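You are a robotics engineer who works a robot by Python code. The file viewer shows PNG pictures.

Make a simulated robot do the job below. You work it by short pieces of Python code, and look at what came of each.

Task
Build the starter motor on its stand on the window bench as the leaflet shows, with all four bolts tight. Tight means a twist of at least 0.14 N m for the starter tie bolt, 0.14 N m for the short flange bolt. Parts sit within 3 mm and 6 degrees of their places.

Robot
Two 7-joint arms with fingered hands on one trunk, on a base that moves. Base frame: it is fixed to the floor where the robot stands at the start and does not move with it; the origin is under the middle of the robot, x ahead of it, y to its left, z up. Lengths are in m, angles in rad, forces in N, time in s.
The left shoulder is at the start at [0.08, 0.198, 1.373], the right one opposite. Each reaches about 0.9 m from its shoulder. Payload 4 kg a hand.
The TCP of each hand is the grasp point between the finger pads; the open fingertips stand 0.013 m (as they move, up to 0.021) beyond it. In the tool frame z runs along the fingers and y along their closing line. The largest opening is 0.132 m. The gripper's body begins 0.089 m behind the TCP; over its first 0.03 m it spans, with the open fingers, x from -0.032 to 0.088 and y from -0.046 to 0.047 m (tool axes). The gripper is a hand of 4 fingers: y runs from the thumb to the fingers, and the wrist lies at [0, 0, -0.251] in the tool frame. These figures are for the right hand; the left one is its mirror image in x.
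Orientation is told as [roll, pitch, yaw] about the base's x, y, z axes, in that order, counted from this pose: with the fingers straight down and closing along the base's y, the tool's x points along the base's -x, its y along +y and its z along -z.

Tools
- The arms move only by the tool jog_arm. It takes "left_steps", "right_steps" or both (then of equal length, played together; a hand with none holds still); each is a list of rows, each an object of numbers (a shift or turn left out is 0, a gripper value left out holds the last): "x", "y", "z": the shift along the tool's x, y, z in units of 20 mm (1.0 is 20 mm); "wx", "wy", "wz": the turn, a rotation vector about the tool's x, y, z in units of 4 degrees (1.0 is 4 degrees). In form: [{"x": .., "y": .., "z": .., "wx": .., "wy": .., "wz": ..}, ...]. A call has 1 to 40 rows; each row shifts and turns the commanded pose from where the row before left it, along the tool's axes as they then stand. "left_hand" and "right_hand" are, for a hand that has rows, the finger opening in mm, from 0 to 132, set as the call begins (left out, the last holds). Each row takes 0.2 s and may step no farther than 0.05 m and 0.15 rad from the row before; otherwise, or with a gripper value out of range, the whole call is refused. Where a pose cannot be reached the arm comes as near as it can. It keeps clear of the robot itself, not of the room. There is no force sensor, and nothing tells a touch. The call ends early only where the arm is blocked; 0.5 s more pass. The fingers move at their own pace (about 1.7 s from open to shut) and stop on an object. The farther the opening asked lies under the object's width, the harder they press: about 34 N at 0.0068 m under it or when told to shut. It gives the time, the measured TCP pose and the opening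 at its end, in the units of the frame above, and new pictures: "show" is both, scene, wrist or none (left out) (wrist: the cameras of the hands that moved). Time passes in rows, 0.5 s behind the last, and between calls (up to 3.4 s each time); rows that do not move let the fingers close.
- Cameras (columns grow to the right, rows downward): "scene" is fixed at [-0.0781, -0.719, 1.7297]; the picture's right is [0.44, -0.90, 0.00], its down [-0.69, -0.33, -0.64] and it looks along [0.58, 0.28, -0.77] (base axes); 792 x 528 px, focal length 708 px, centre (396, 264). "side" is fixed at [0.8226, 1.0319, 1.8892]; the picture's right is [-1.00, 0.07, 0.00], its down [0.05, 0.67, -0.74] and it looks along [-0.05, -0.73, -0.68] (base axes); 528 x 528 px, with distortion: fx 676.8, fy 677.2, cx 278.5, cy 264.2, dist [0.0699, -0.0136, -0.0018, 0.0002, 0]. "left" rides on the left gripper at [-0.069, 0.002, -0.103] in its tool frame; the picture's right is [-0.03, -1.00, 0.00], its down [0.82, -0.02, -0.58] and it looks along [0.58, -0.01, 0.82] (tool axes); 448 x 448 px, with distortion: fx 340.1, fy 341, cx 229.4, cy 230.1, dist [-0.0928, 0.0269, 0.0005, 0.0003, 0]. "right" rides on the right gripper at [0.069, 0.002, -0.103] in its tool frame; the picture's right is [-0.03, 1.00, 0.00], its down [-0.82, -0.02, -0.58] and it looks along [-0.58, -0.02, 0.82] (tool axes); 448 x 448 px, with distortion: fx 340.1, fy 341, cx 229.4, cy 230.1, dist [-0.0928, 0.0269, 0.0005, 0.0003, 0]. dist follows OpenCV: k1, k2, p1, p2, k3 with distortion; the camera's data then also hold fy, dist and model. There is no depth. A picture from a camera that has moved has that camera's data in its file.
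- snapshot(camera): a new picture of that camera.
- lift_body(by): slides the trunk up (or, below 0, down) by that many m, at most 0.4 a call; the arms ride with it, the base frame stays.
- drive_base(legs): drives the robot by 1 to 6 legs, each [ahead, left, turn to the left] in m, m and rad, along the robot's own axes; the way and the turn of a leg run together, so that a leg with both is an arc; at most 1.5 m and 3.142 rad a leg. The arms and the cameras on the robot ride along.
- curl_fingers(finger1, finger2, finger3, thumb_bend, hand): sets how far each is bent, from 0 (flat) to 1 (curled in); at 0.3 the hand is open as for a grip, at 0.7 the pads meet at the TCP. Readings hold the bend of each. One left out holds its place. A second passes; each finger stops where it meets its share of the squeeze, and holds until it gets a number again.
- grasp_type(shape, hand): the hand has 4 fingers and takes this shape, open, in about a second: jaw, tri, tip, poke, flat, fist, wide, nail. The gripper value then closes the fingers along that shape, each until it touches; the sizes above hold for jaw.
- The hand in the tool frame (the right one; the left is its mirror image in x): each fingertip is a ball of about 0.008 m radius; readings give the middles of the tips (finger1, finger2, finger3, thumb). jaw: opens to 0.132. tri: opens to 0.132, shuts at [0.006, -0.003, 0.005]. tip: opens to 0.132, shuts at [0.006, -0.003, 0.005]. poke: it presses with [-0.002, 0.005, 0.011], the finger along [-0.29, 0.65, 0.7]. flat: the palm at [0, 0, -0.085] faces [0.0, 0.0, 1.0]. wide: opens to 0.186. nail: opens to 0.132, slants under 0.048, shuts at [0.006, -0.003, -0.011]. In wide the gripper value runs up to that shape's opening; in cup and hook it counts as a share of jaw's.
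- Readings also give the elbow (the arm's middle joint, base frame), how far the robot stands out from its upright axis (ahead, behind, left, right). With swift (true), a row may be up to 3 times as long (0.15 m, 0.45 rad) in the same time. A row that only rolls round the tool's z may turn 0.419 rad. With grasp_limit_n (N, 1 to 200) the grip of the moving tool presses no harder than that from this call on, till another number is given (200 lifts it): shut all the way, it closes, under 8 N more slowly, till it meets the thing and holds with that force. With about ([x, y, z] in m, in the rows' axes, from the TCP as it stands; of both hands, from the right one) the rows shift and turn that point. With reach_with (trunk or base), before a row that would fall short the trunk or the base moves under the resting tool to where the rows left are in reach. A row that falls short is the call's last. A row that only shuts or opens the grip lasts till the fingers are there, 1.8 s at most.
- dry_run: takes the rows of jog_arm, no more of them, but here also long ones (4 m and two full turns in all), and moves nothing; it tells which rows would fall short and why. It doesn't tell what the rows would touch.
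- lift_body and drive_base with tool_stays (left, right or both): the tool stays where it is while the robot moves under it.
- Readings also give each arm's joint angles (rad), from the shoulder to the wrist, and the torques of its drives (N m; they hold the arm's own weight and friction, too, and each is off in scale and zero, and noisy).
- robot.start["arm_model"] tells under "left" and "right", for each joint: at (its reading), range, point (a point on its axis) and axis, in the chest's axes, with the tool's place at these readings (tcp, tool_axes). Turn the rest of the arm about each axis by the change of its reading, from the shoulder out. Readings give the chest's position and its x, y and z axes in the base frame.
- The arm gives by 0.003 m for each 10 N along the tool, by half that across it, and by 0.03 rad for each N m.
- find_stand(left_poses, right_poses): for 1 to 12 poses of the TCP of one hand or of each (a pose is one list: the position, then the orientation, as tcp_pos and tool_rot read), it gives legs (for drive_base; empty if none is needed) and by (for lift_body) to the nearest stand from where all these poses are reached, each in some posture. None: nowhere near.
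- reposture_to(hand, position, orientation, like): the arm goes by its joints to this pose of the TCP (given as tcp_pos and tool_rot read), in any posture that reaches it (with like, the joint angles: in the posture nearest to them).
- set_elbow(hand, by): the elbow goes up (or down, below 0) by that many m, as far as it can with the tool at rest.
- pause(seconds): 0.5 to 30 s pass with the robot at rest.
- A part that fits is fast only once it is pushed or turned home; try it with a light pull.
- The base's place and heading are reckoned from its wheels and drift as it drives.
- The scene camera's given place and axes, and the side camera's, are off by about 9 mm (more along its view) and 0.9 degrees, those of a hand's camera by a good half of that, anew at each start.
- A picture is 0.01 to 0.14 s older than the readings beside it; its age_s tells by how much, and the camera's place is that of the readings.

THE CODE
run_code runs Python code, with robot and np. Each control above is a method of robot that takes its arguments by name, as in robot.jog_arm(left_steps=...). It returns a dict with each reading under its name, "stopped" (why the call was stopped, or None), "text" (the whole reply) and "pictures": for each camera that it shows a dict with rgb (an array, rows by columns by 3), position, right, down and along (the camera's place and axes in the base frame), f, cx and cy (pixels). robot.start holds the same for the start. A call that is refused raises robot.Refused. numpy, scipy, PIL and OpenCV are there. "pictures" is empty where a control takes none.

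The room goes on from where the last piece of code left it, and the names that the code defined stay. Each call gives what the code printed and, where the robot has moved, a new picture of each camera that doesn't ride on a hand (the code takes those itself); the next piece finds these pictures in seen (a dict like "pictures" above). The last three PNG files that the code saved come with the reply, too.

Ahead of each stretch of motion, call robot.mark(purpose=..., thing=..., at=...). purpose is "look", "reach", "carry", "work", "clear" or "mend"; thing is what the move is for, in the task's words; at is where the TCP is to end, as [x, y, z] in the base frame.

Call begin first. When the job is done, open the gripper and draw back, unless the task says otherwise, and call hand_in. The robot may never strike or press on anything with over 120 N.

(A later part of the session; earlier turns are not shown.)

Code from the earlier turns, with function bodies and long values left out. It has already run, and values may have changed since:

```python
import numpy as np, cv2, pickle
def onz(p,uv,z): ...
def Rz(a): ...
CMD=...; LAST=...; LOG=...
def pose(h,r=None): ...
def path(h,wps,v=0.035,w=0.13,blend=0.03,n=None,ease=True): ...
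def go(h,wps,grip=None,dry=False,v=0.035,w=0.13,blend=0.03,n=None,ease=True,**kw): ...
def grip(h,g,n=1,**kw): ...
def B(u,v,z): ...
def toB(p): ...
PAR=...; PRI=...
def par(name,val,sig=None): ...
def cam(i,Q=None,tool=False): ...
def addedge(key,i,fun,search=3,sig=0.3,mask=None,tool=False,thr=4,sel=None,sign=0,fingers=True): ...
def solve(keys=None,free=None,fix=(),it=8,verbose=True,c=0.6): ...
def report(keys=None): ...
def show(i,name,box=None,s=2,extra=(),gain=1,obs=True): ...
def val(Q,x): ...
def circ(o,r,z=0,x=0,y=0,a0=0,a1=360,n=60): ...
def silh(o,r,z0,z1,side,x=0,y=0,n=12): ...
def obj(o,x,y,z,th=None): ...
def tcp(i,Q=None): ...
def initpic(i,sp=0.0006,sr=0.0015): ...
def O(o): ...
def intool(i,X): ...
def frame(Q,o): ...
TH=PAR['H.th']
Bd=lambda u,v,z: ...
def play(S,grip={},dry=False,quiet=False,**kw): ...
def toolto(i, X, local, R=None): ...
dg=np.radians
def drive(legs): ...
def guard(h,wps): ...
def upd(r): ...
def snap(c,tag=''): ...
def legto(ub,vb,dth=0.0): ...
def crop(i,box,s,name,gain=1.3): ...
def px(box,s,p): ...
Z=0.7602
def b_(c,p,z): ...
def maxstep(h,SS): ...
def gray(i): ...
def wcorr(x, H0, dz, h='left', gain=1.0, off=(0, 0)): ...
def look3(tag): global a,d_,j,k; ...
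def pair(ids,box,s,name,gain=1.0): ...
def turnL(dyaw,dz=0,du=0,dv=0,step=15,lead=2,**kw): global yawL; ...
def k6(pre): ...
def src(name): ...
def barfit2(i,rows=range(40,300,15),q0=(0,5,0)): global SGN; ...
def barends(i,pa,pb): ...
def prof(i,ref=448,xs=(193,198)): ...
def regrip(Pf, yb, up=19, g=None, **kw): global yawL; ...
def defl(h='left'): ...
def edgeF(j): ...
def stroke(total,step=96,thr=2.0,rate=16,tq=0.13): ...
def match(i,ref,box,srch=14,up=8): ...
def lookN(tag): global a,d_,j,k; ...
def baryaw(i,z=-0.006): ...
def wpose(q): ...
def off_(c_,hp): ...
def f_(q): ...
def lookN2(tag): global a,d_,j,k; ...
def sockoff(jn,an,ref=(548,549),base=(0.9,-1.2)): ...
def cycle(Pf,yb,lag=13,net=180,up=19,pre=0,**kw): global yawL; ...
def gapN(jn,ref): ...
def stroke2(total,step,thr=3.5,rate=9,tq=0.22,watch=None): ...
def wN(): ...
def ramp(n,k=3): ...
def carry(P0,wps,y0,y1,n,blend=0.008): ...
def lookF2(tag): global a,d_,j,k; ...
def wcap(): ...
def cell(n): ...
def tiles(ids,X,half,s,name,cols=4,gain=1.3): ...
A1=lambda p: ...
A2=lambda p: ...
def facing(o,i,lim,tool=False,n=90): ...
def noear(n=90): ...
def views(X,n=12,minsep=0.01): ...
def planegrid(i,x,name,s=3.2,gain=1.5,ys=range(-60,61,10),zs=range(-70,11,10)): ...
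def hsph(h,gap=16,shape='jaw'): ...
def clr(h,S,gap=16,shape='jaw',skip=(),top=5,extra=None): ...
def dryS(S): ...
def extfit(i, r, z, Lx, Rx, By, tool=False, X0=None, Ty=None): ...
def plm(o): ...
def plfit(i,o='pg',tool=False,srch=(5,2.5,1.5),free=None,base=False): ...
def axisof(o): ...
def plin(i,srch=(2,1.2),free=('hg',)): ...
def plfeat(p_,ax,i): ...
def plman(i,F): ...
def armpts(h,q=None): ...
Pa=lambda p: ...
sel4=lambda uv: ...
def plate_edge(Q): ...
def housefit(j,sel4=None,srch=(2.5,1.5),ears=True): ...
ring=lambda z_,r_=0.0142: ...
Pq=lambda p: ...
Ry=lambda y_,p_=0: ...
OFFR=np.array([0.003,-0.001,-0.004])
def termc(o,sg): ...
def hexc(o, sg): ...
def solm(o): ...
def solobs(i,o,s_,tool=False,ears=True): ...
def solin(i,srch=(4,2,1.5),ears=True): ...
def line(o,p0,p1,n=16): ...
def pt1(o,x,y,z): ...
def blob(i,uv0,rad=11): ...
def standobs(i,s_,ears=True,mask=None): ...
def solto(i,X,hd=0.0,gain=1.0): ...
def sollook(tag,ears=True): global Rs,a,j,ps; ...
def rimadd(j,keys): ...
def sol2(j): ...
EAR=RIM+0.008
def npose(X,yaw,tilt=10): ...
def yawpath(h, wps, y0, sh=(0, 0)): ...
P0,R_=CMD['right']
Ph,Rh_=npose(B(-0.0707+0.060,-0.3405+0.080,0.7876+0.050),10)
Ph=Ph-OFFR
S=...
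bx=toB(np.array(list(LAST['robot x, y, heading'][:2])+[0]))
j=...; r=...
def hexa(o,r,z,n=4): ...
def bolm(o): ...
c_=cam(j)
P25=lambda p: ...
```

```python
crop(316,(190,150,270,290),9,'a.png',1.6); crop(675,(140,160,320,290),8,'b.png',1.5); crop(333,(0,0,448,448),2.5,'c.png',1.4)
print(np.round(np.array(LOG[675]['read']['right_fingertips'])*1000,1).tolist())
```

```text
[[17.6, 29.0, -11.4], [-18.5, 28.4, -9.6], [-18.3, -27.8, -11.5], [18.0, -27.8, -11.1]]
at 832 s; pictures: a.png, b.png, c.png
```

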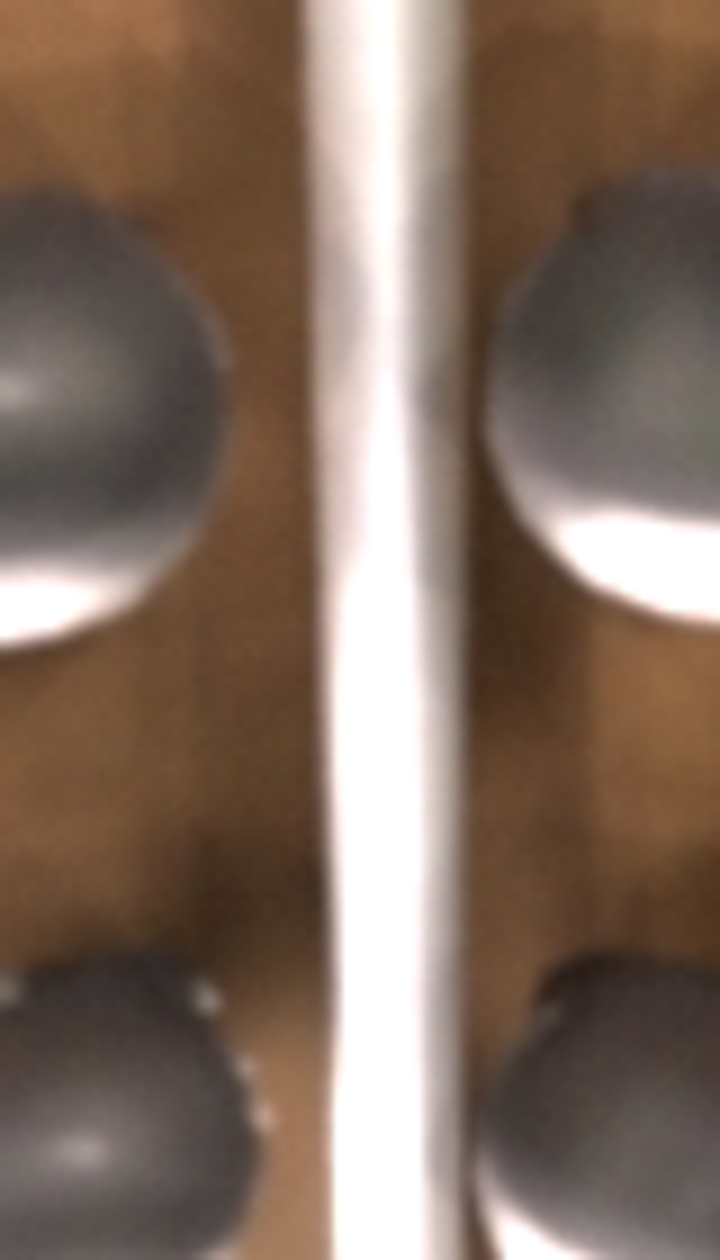

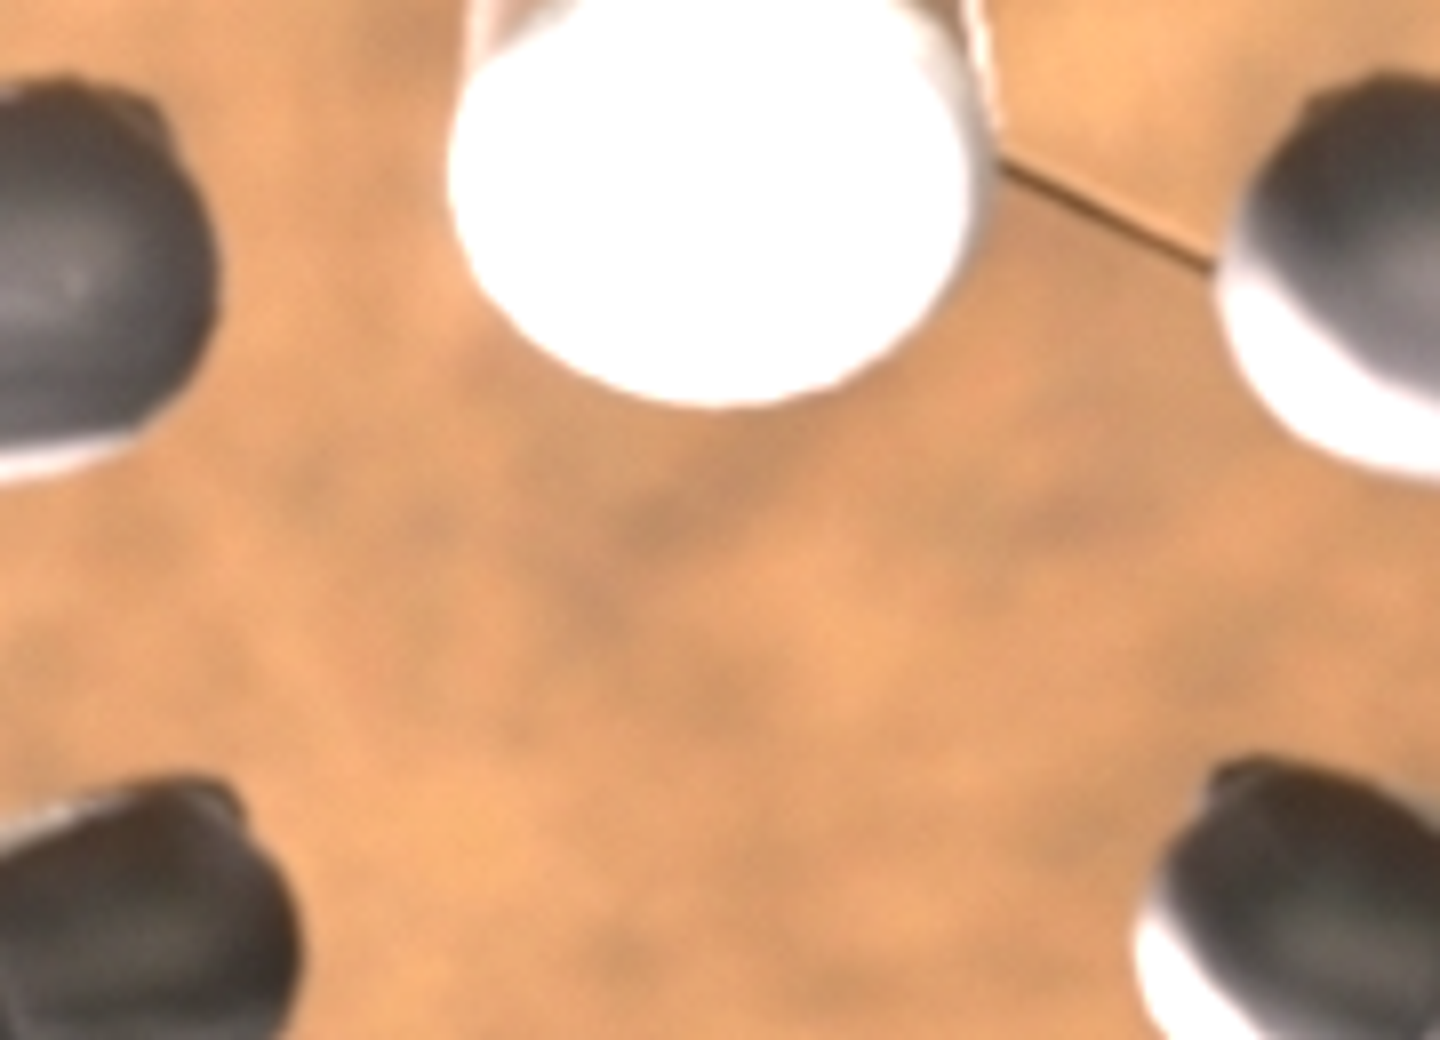

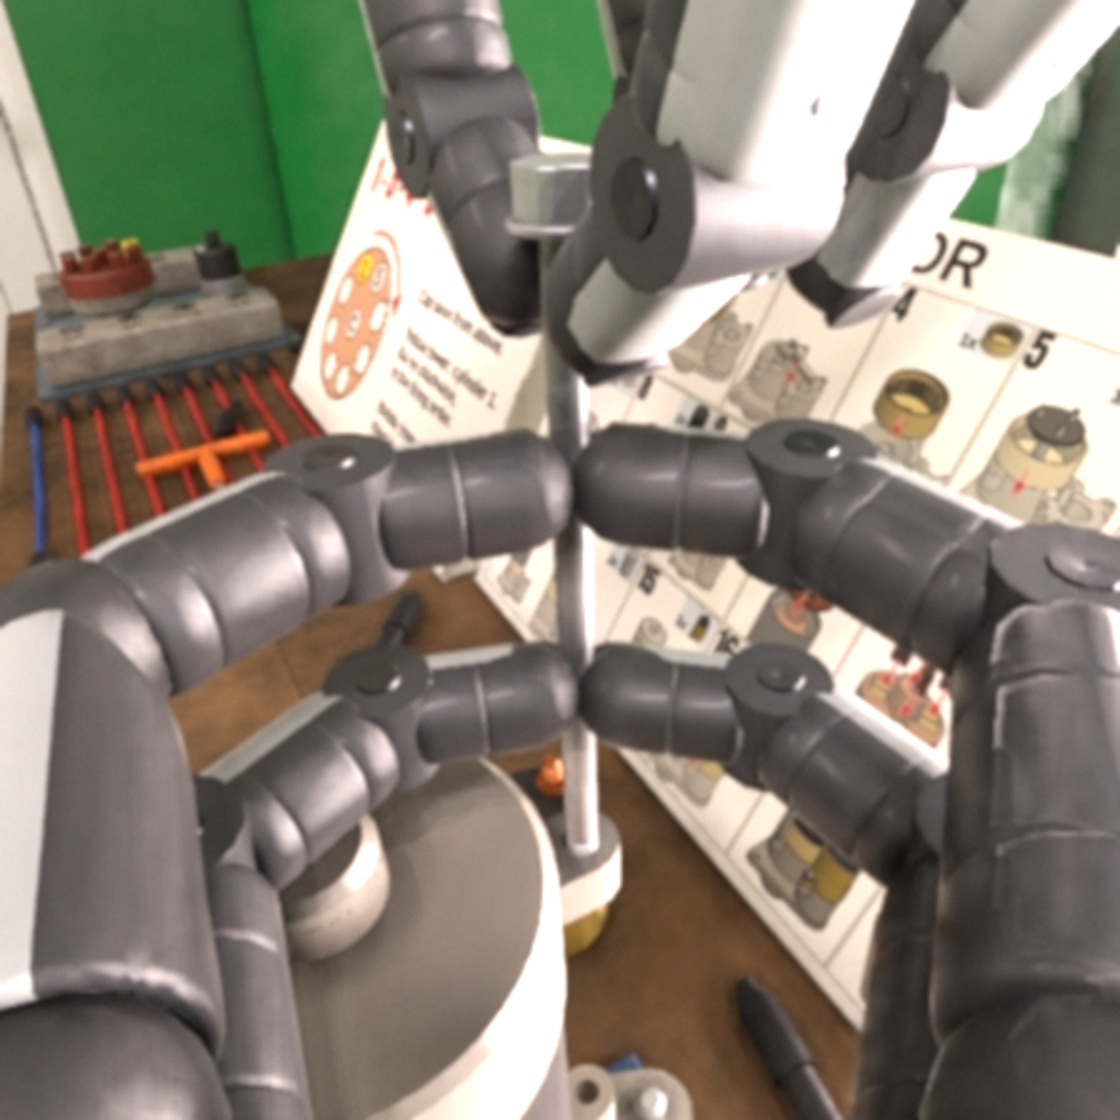

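```python
ct=cam(675,tool=True); Pn=lambda p:px((140,160),8,p)
for z_ in (-0.004,-0.003,-0.002,-0.001,0.0):
    print(z_,[np.round(onz(ct,Pn(p_),z_)*1000,1)[:2].tolist() for p_ in ((235,795),(1212,775),(155,100),(1308,100))])
PAR['SB.zf']=-0.0066; PAR['SB.rs']=0.003; PAR['SB.rf']=0.0067
for o in ('b1','b2'): par(o+'.tx',0,0.03); par(o+'.ty',0,0.03); PRI[o+'.z']=(0.7876,0.0005)
def bolobs(i,o,s_,tool=False,fl=True,**kw):
    M=bolm(o); addedge(o+'hx',i,M['hx'],search=s_,thr=3,tool=tool,**kw); K_=[(o+'hx',i)]
    if fl: addedge(o+'fl',i,M['fl'],search=min(s_,1.5),thr=2,tool=tool,sel=facing(o,i,100,tool,n=40)&~facing(o,i,60,tool,n=40),**kw); K_.append((o+'fl',i))
    return K_
for s_ in (2,1.5):
    keys=bolobs(j,'b1',s_)+bolobs(j,'b2',s_); solve(keys,free=['b1','b2','SB.r','SB.rf'],verbose=s_==1.5)
for o in ('b1','b2'): print(toB(O(o)),np.degrees(PAR[o+'.th']-TH))
print(np.linalg.norm(O('b1')-O('b2')))
c_=cam(j); print('block front top',b_(c_,P25((306,323)),0.7685),b_(c_,P25((683,377)),0.7685),'front bottom',b_(c_,P25((310,306)),Z),b_(c_,P25((682,357)),Z),'back top',b_(c_,P25((310,438)),0.7685),b_(c_,P25((657,478)),0.7685))
show(j,'b.png',(130,140,260,205),12,gain=0.9)
```

```text
-0.004 [[-14.3, -23.9], [-13.6, 24.1], [23.0, -23.0], [22.4, 24.7]]
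-0.003 [[-15.2, -24.1], [-14.4, 24.3], [22.5, -23.3], [22.0, 24.9]]
-0.002 [[-16.0, -24.4], [-15.3, 24.5], [22.0, -23.5], [21.5, 25.2]]
-0.001 [[-16.9, -24.6], [-16.1, 24.7], [21.5, -23.7], [21.0, 25.4]]
0.0 [[-17.7, -24.8], [-16.9, 25.0], [21.1, -24.0], [20.5, 25.6]]
SB.r=5.75(0.06) SB.rf=6.68(0.05) b1.th=1343.64(79.35) b1.tx=1.47(12.69) b1.ty=-5.84(19.76) b1.x=460.87(0.38) b1.y=-729.86(0.07) b1.z=787.88(0.47) b2.th=1414.49(74.36) b2.tx=8.58(14.52) b2.ty=-26.39(18.56) b2.x=453.25(0.35) b2.y=-768.82(0.15) b2.z=787.31(0.47)
[-0.073  -0.3398  0.7879] 88.6179603968131
[-0.0726 -0.3795  0.7873] 92.67731610804559
0.03969832318054811
block front top [ -87.3 -398.4  768.5] [ -86.7 -320.5  768.5] front bottom [ -86.5 -399.5  760.2] [ -86.7 -319.8  760.2] back top [ -58.6 -398.9  768.5] [ -59.4 -319.7  768.5]
at 832 s; pictures: b.png
```

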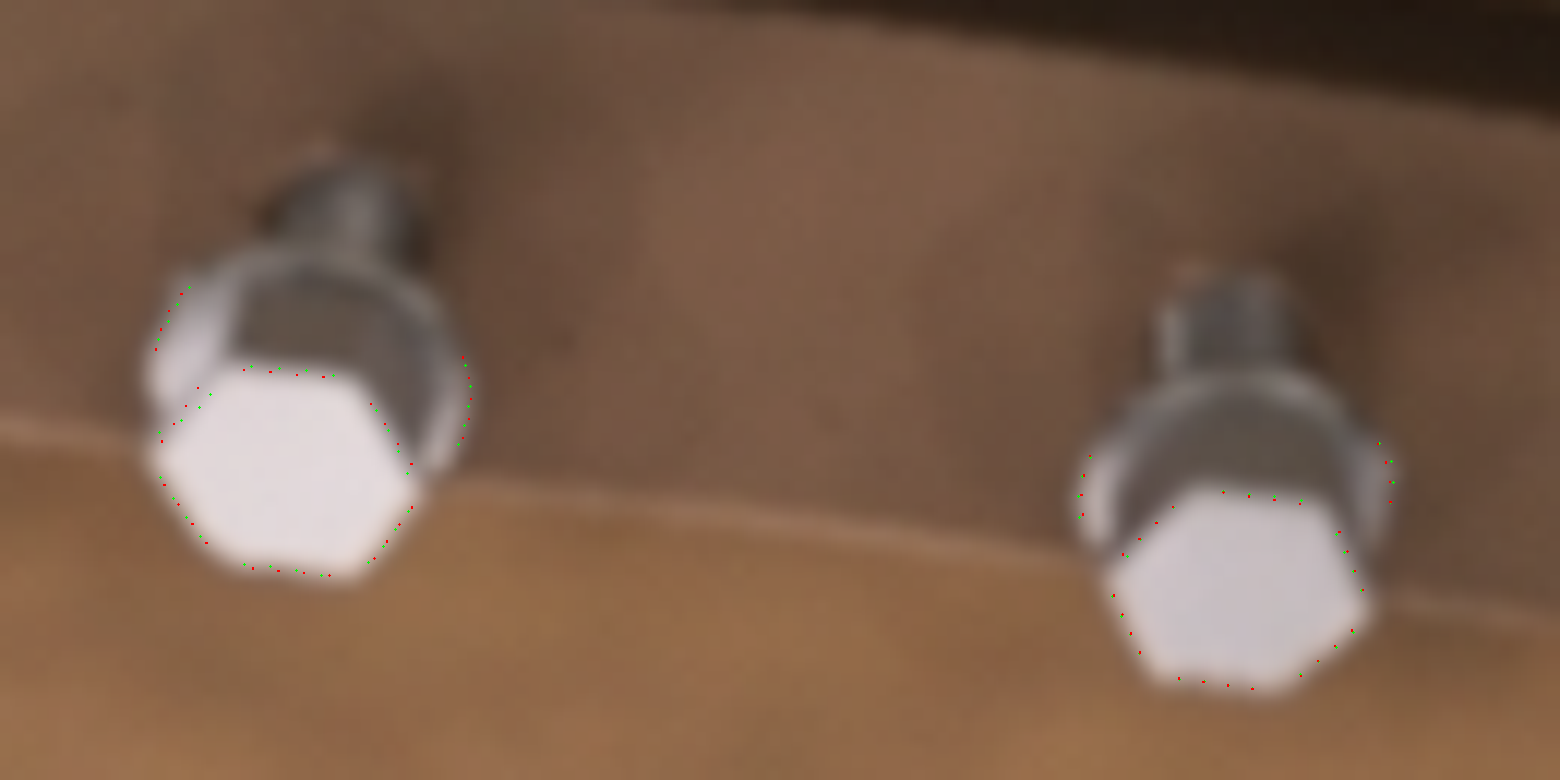

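```python
NL=np.array([-0.018,0,-0.0025]); jB0=j
Rp=Ry(-30,-10); Xn=O('b1').copy(); Xn[2]=0.7876-0.0035
Pp=toolto(j,Xn+[0,0,0.011],NL,Rp)
robot.mark(purpose='reach',thing='short flange bolt',at=(Pp-[0,0,0.011]).tolist())
S=path('right',[(Pp+[0,0,0.012],Rp),(Pp,Rp)],n=10,blend=0.008); print(maxstep('right',S))
play({'right':S},{'right':14},grasp_limit_n=4)
j=snap('right','over bolt 1')['id']; initpic(j); print(np.round(np.array(LAST['right_fingertips'])*1000,1).tolist(),intool(j,O('b1'))*1000)
show(j,'a.png',(150,130,310,310),6,extra=list(bolm('b1').values())+list(bolm('b2').values()),gain=1.0)
```

```text
[np.float64(0.008177584991472952), np.float64(0.09333789117114517)]
right pos [ 0.4473 -0.7174  0.7911] rpy [ 0.002 -0.173 -0.73 ] | meas-cmd mm [-5.9 -0.8 -5.1] mrad [ 2.5 -0.2 -3. ] w 0.0161 t 834.2
[[18.2, 15.5, -10.6], [-17.2, 14.8, -11.4], [-17.7, -14.5, -12.2], [17.3, -18.8, -11.3]] [-17.0616  -0.2349   6.2618]
at 834 s; pictures: scene, side, a.png
```

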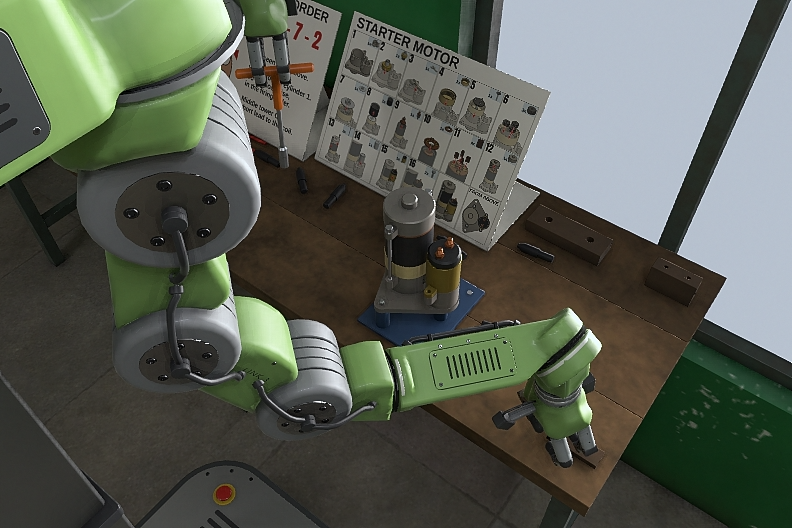

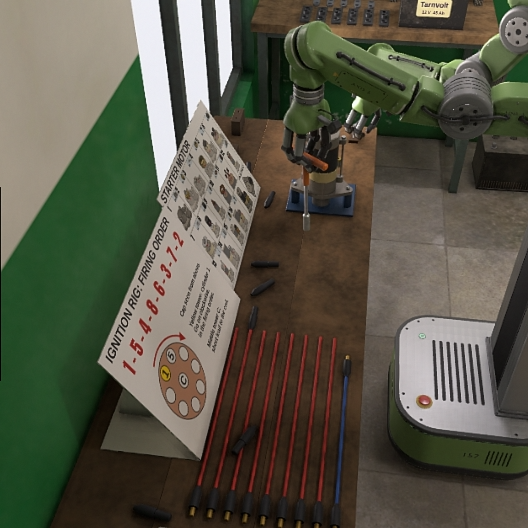

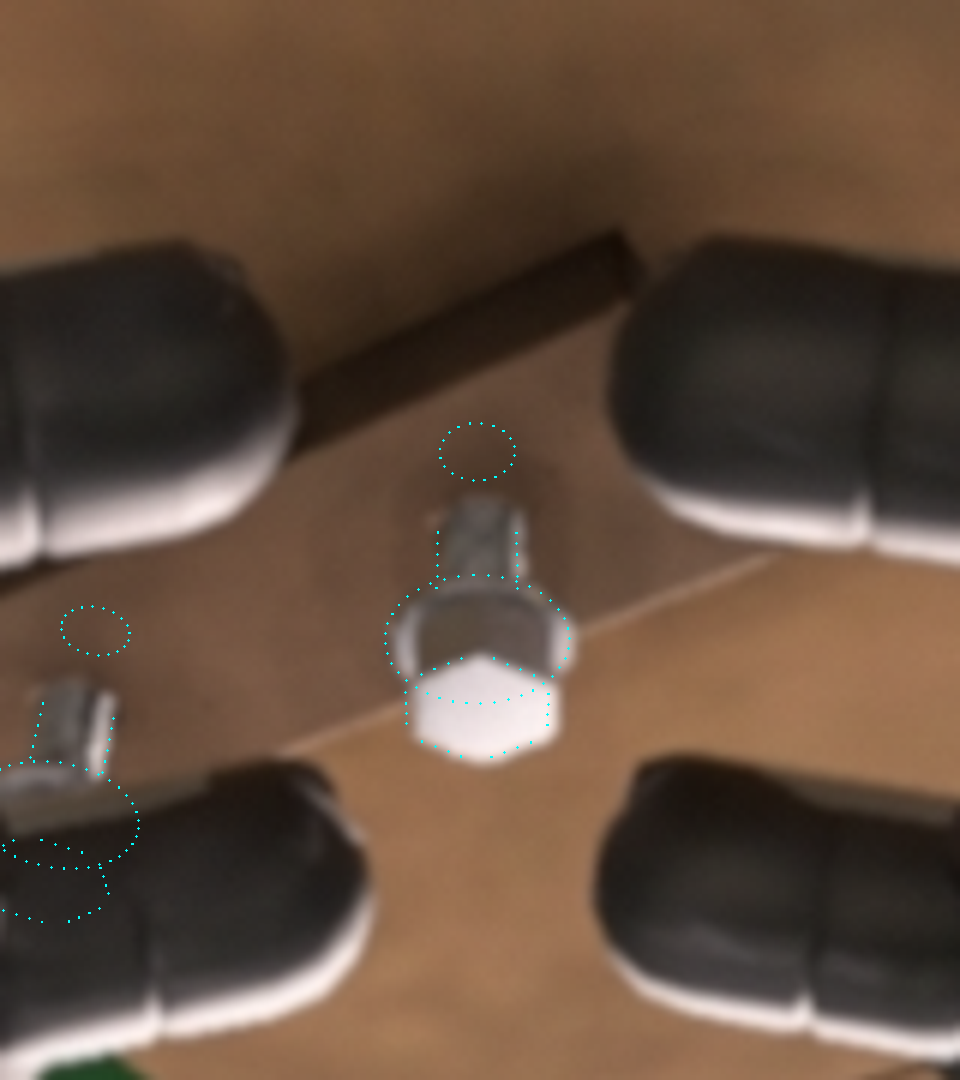

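```python
PAR['SB.r']=0.00577
def bolfit(i,o,srch=(3,1.5),free=None,**kw):
    for s_ in srch:
        keys=bolobs(i,o,s_,**kw); solve(keys,free=free or [o+'.x',o+'.y',o+'.th'],verbose=False)
    report(keys); print(o,toB(O(o)),round(np.degrees(PAR[o+'.th']-TH),1),'in tool',np.round(intool(i,O(o))*1000,2))
PAR['b1.z']=0.7876; bolfit(j,'b1')
Xn=O('b1')-[0,0,0.004]; Pp=toolto(j,Xn,NL); print(np.round((Pp-CMD['right'][0])*1000,2))
go('right',[(Pp,None)],n=4)
j=snap('right','at bolt 1')['id']; initpic(j); bolfit(j,'b1',fingers=False); print(np.round(np.array(LAST['right_fingertips'])*1000,1).tolist(),LAST['right_joint torques'])
show(j,'a.png',(180,190,280,310),9,extra=list(bolm('b1').values())+[(np.array([NL+[0.005,0.005,0],NL+[0.005,-0.005,0],NL+[0,0.005,0],NL+[0,-0.005,0]]),True)],gain=1.0)
```

```text
b1hx@713:0.41/24 b1fl@713:0.40/9
b1 [-0.0721 -0.3396  0.7876] 80.2 in tool [-17.72   0.37   6.67]
[  1.23  -0.58 -13.08]
right pos [ 0.4495 -0.7189  0.7768] rpy [ 0.002 -0.173 -0.73 ] | meas-cmd mm [-5.  -1.7 -6.4] mrad [ 2.5 -0.2 -3. ] w 0.0145 t 835.3
b1hx@714:0.36/24 b1fl@714:0.25/8
b1 [-0.0724 -0.3395  0.7876] 103.6 in tool [-17.34  -0.38  -8.  ]
[[18.2, 15.5, -10.6], [-17.2, 14.8, -11.4], [-17.7, -14.5, -12.2], [18.0, -14.8, -10.6]] [0.15, 9.48, 8.67, 6.3, 0.16, 0.31, 0.1]
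at 835 s; pictures: scene, side, a.png
```

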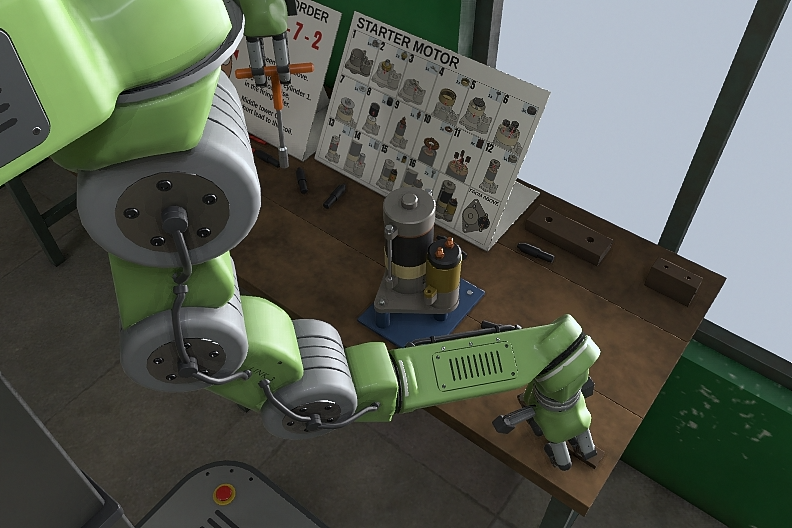

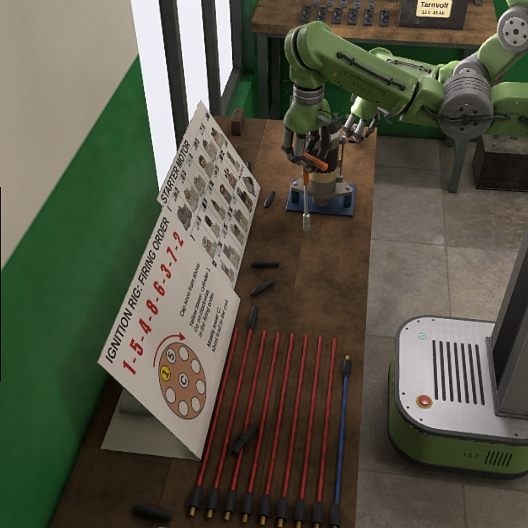

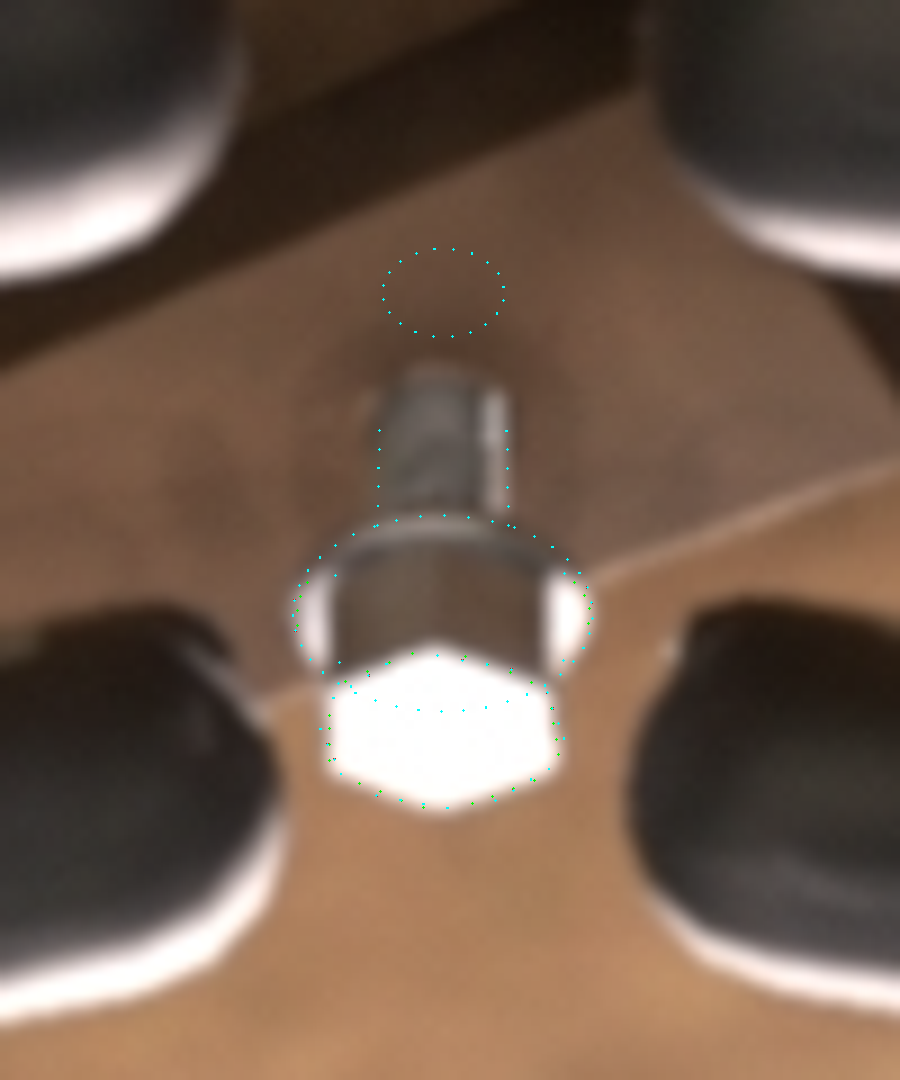

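```python
P0,R_=CMD['right']; P1=P0+[0,0,0.0014]+Rz(TH+dg(-30))@np.array([-0.0011,0,0])+R_@np.array([0,-0.0005,0])
play({'right':[(P1,R_)]*2},quiet=True)
j=snap('right','at bolt 1b')['id']; initpic(j); bolfit(j,'b1',fingers=False,free=['b1.x','b1.y']); jp=j
grip('right',0,grasp_limit_n=4)
j=snap('right','pinched bolt 1')['id']; initpic(j); print(LAST['right_grip_width'],LAST['right_joint torques'])
pair([jp,j],(180,170,280,310),7.5,'a.png',1.1)
```

```text
b1hx@715:0.65/8 b1fl@715:0.42/3
b1 [-0.0727 -0.3391  0.7876] 103.6 in tool [-17.23   1.32  -6.3 ]
right pos [ 0.4497 -0.7178  0.7785] rpy [ 0.001 -0.174 -0.73 ] | meas-cmd mm [-3.7 -0.9 -6.1] mrad [ 1.1 -0.3 -3.2] w 0.0004 t 837.1
tips [[17.8, 6.3, -12.1], [-18.2, 9.7, -9.6], [-18.9, -10.0, -10.5], [17.8, -6.6, -11.4]] [0.76, 0.73, 0.73, 0.86]
0.0004 [-0.02, 8.46, 7.82, 5.49, 0.08, 0.25, 0.05]
at 837 s; pictures: scene, side, a.png
```

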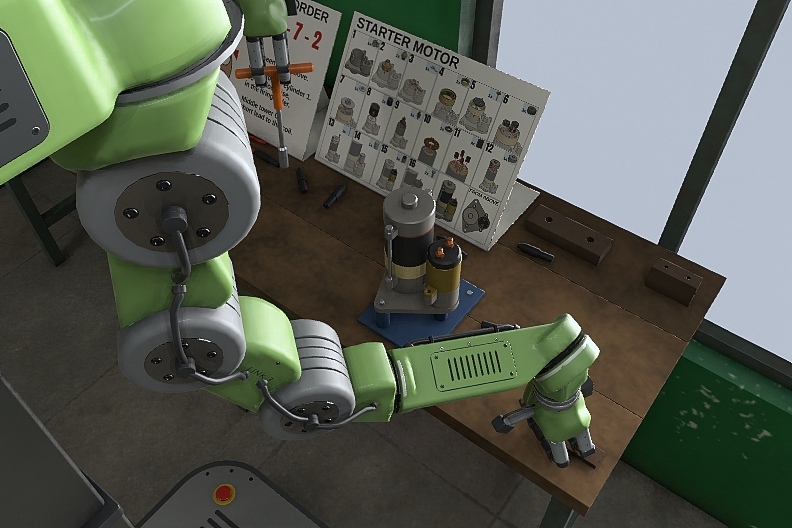

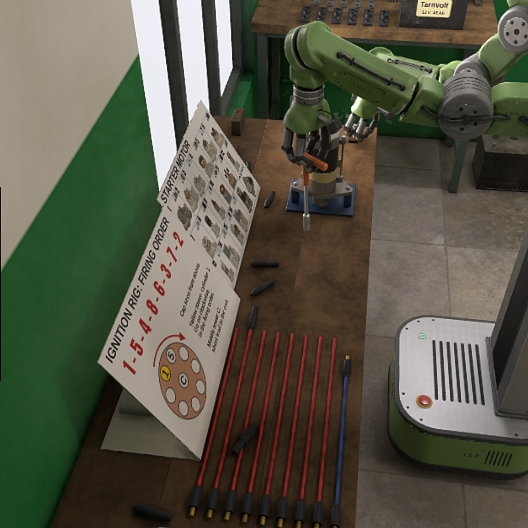

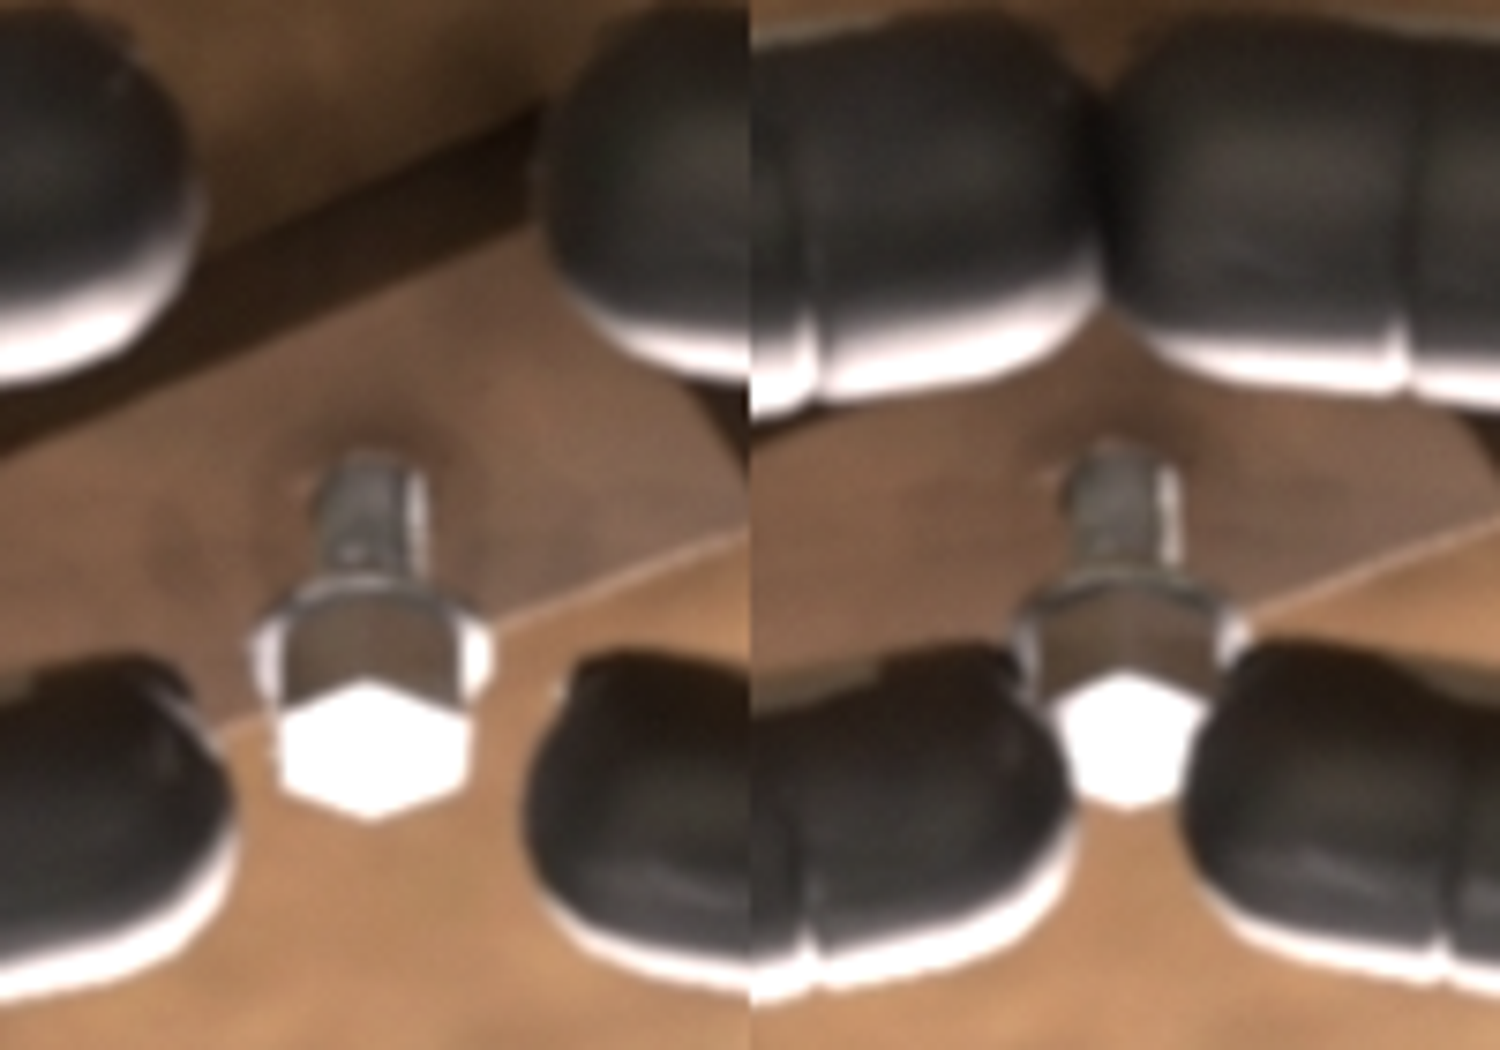

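```python
P0,R_=CMD['right']; robot.mark(purpose='carry',thing='short flange bolt',at=npose(B(-0.037,-0.068,EAR+0.01),10)[0].tolist())
play({'right':[(P0+[0,0,z_],R_) for z_ in (0.0015,0.0035,0.005)]})
jp=j; j=snap('right','bolt 1 up 5')['id']; initpic(j); print(np.round(np.array(LAST['right_fingertips'])*1000,1).tolist(),match(j,jp,(221,245,240,280),8))
pair([jp,j],(180,170,280,310),7.5,'a.png',1.1)
```

```text
right pos [ 0.4481 -0.7191  0.7841] rpy [ 0.002 -0.173 -0.73 ] | meas-cmd mm [-5.3 -2.3 -5.5] mrad [ 2.5 -0.2 -3. ] w 0.0006 t 837.9
[[17.8, 6.3, -12.1], [-18.2, 9.7, -9.6], [-18.9, -10.0, -10.5], [17.8, -6.6, -11.4]] (0.0, -0.125, 1.0)
at 838 s; pictures: scene, side, a.png
```

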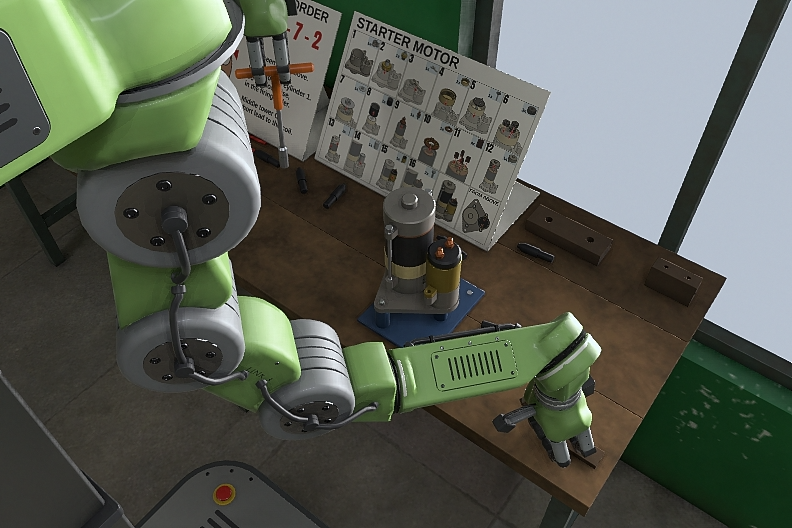

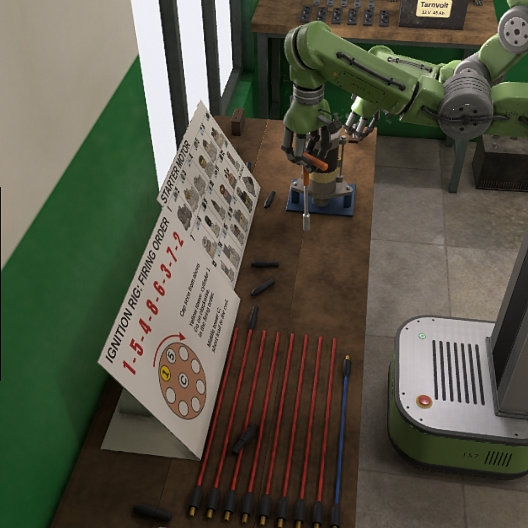

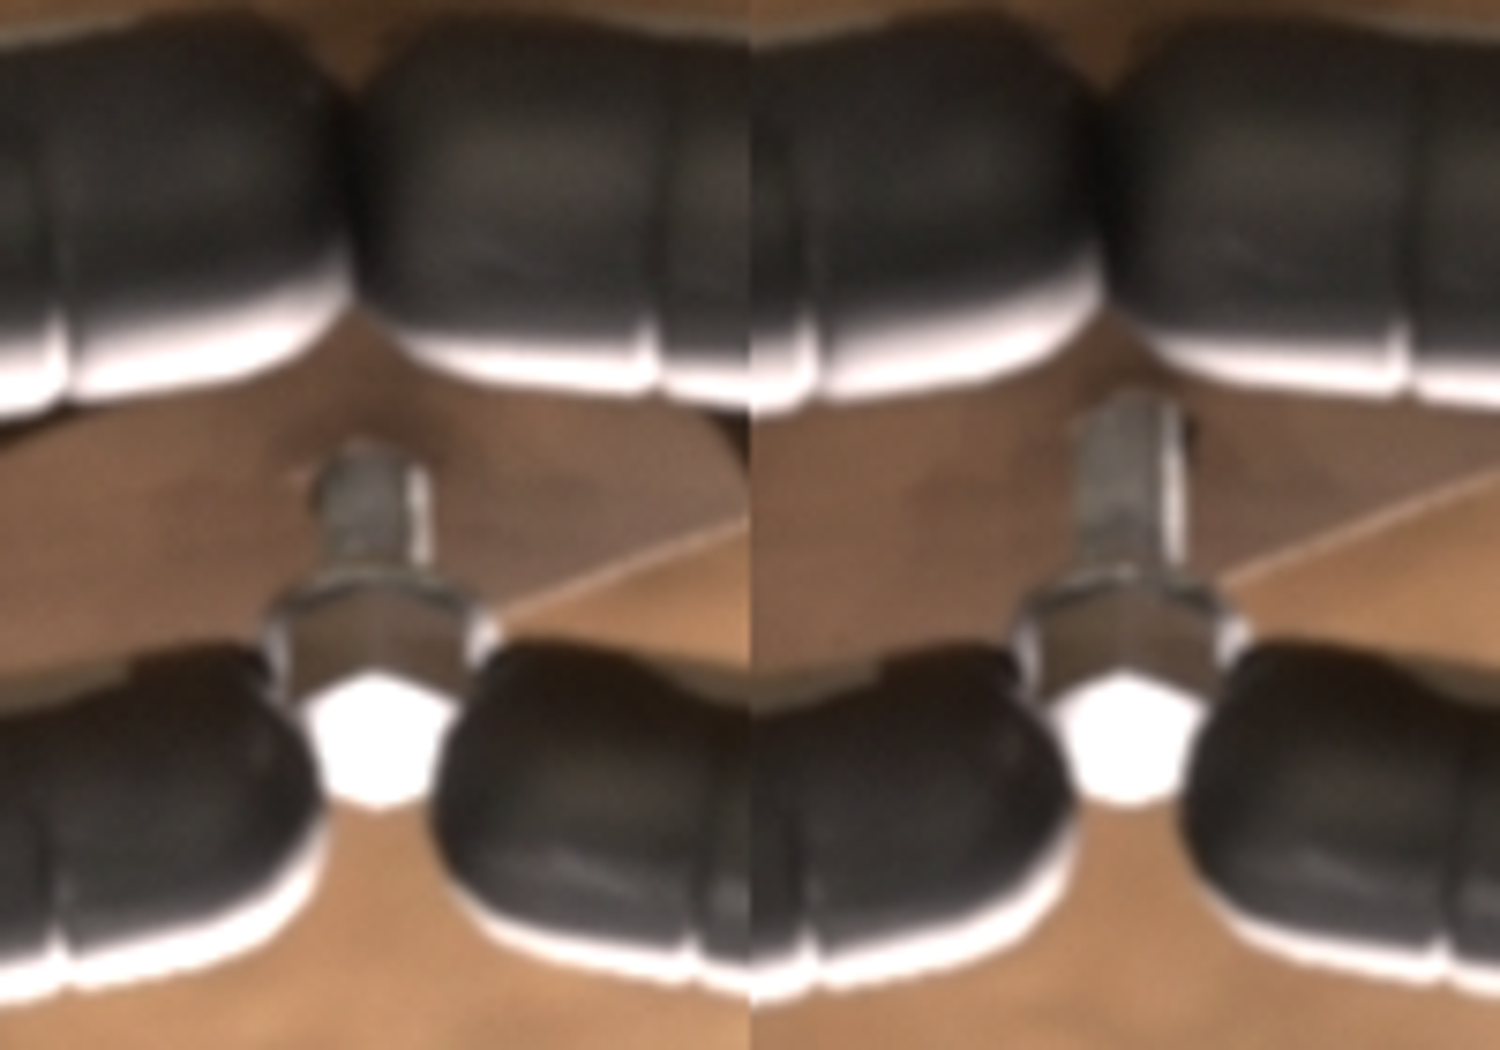

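```python
P0,R_=CMD['right']
play({'right':[(P0+[0,0,z_],R_) for z_ in (0.002,0.005,0.010,0.016,0.02)]})
jp=j; j=snap('right','bolt 1 free')['id']; initpic(j); print(np.round(np.array(LAST['right_fingertips'])*1000,1).tolist(),match(j,jp,(221,245,240,280),8))
pair([jp,j],(180,170,280,310),7.5,'a.png',1.1)
tp,tR=tcp(716 if LOG[716]['cam']=='right' else jp); up_t=tR.T@[0,0,1.]; print(up_t)
```

```text
right pos [ 0.4472 -0.7201  0.8028] rpy [ 0.001 -0.173 -0.73 ] | meas-cmd mm [-6.1 -3.3 -6.8] mrad [ 1.8  0.5 -3.2] w 0.0006 t 839.2
[[17.8, 6.3, -12.1], [-18.2, 9.7, -9.6], [-18.9, -10.0, -10.5], [17.8, -6.6, -11.4]] (0.0, 0.0, 1.0)
[-0.1732  0.0005 -0.9849]
at 839 s; pictures: scene, side, a.png
```

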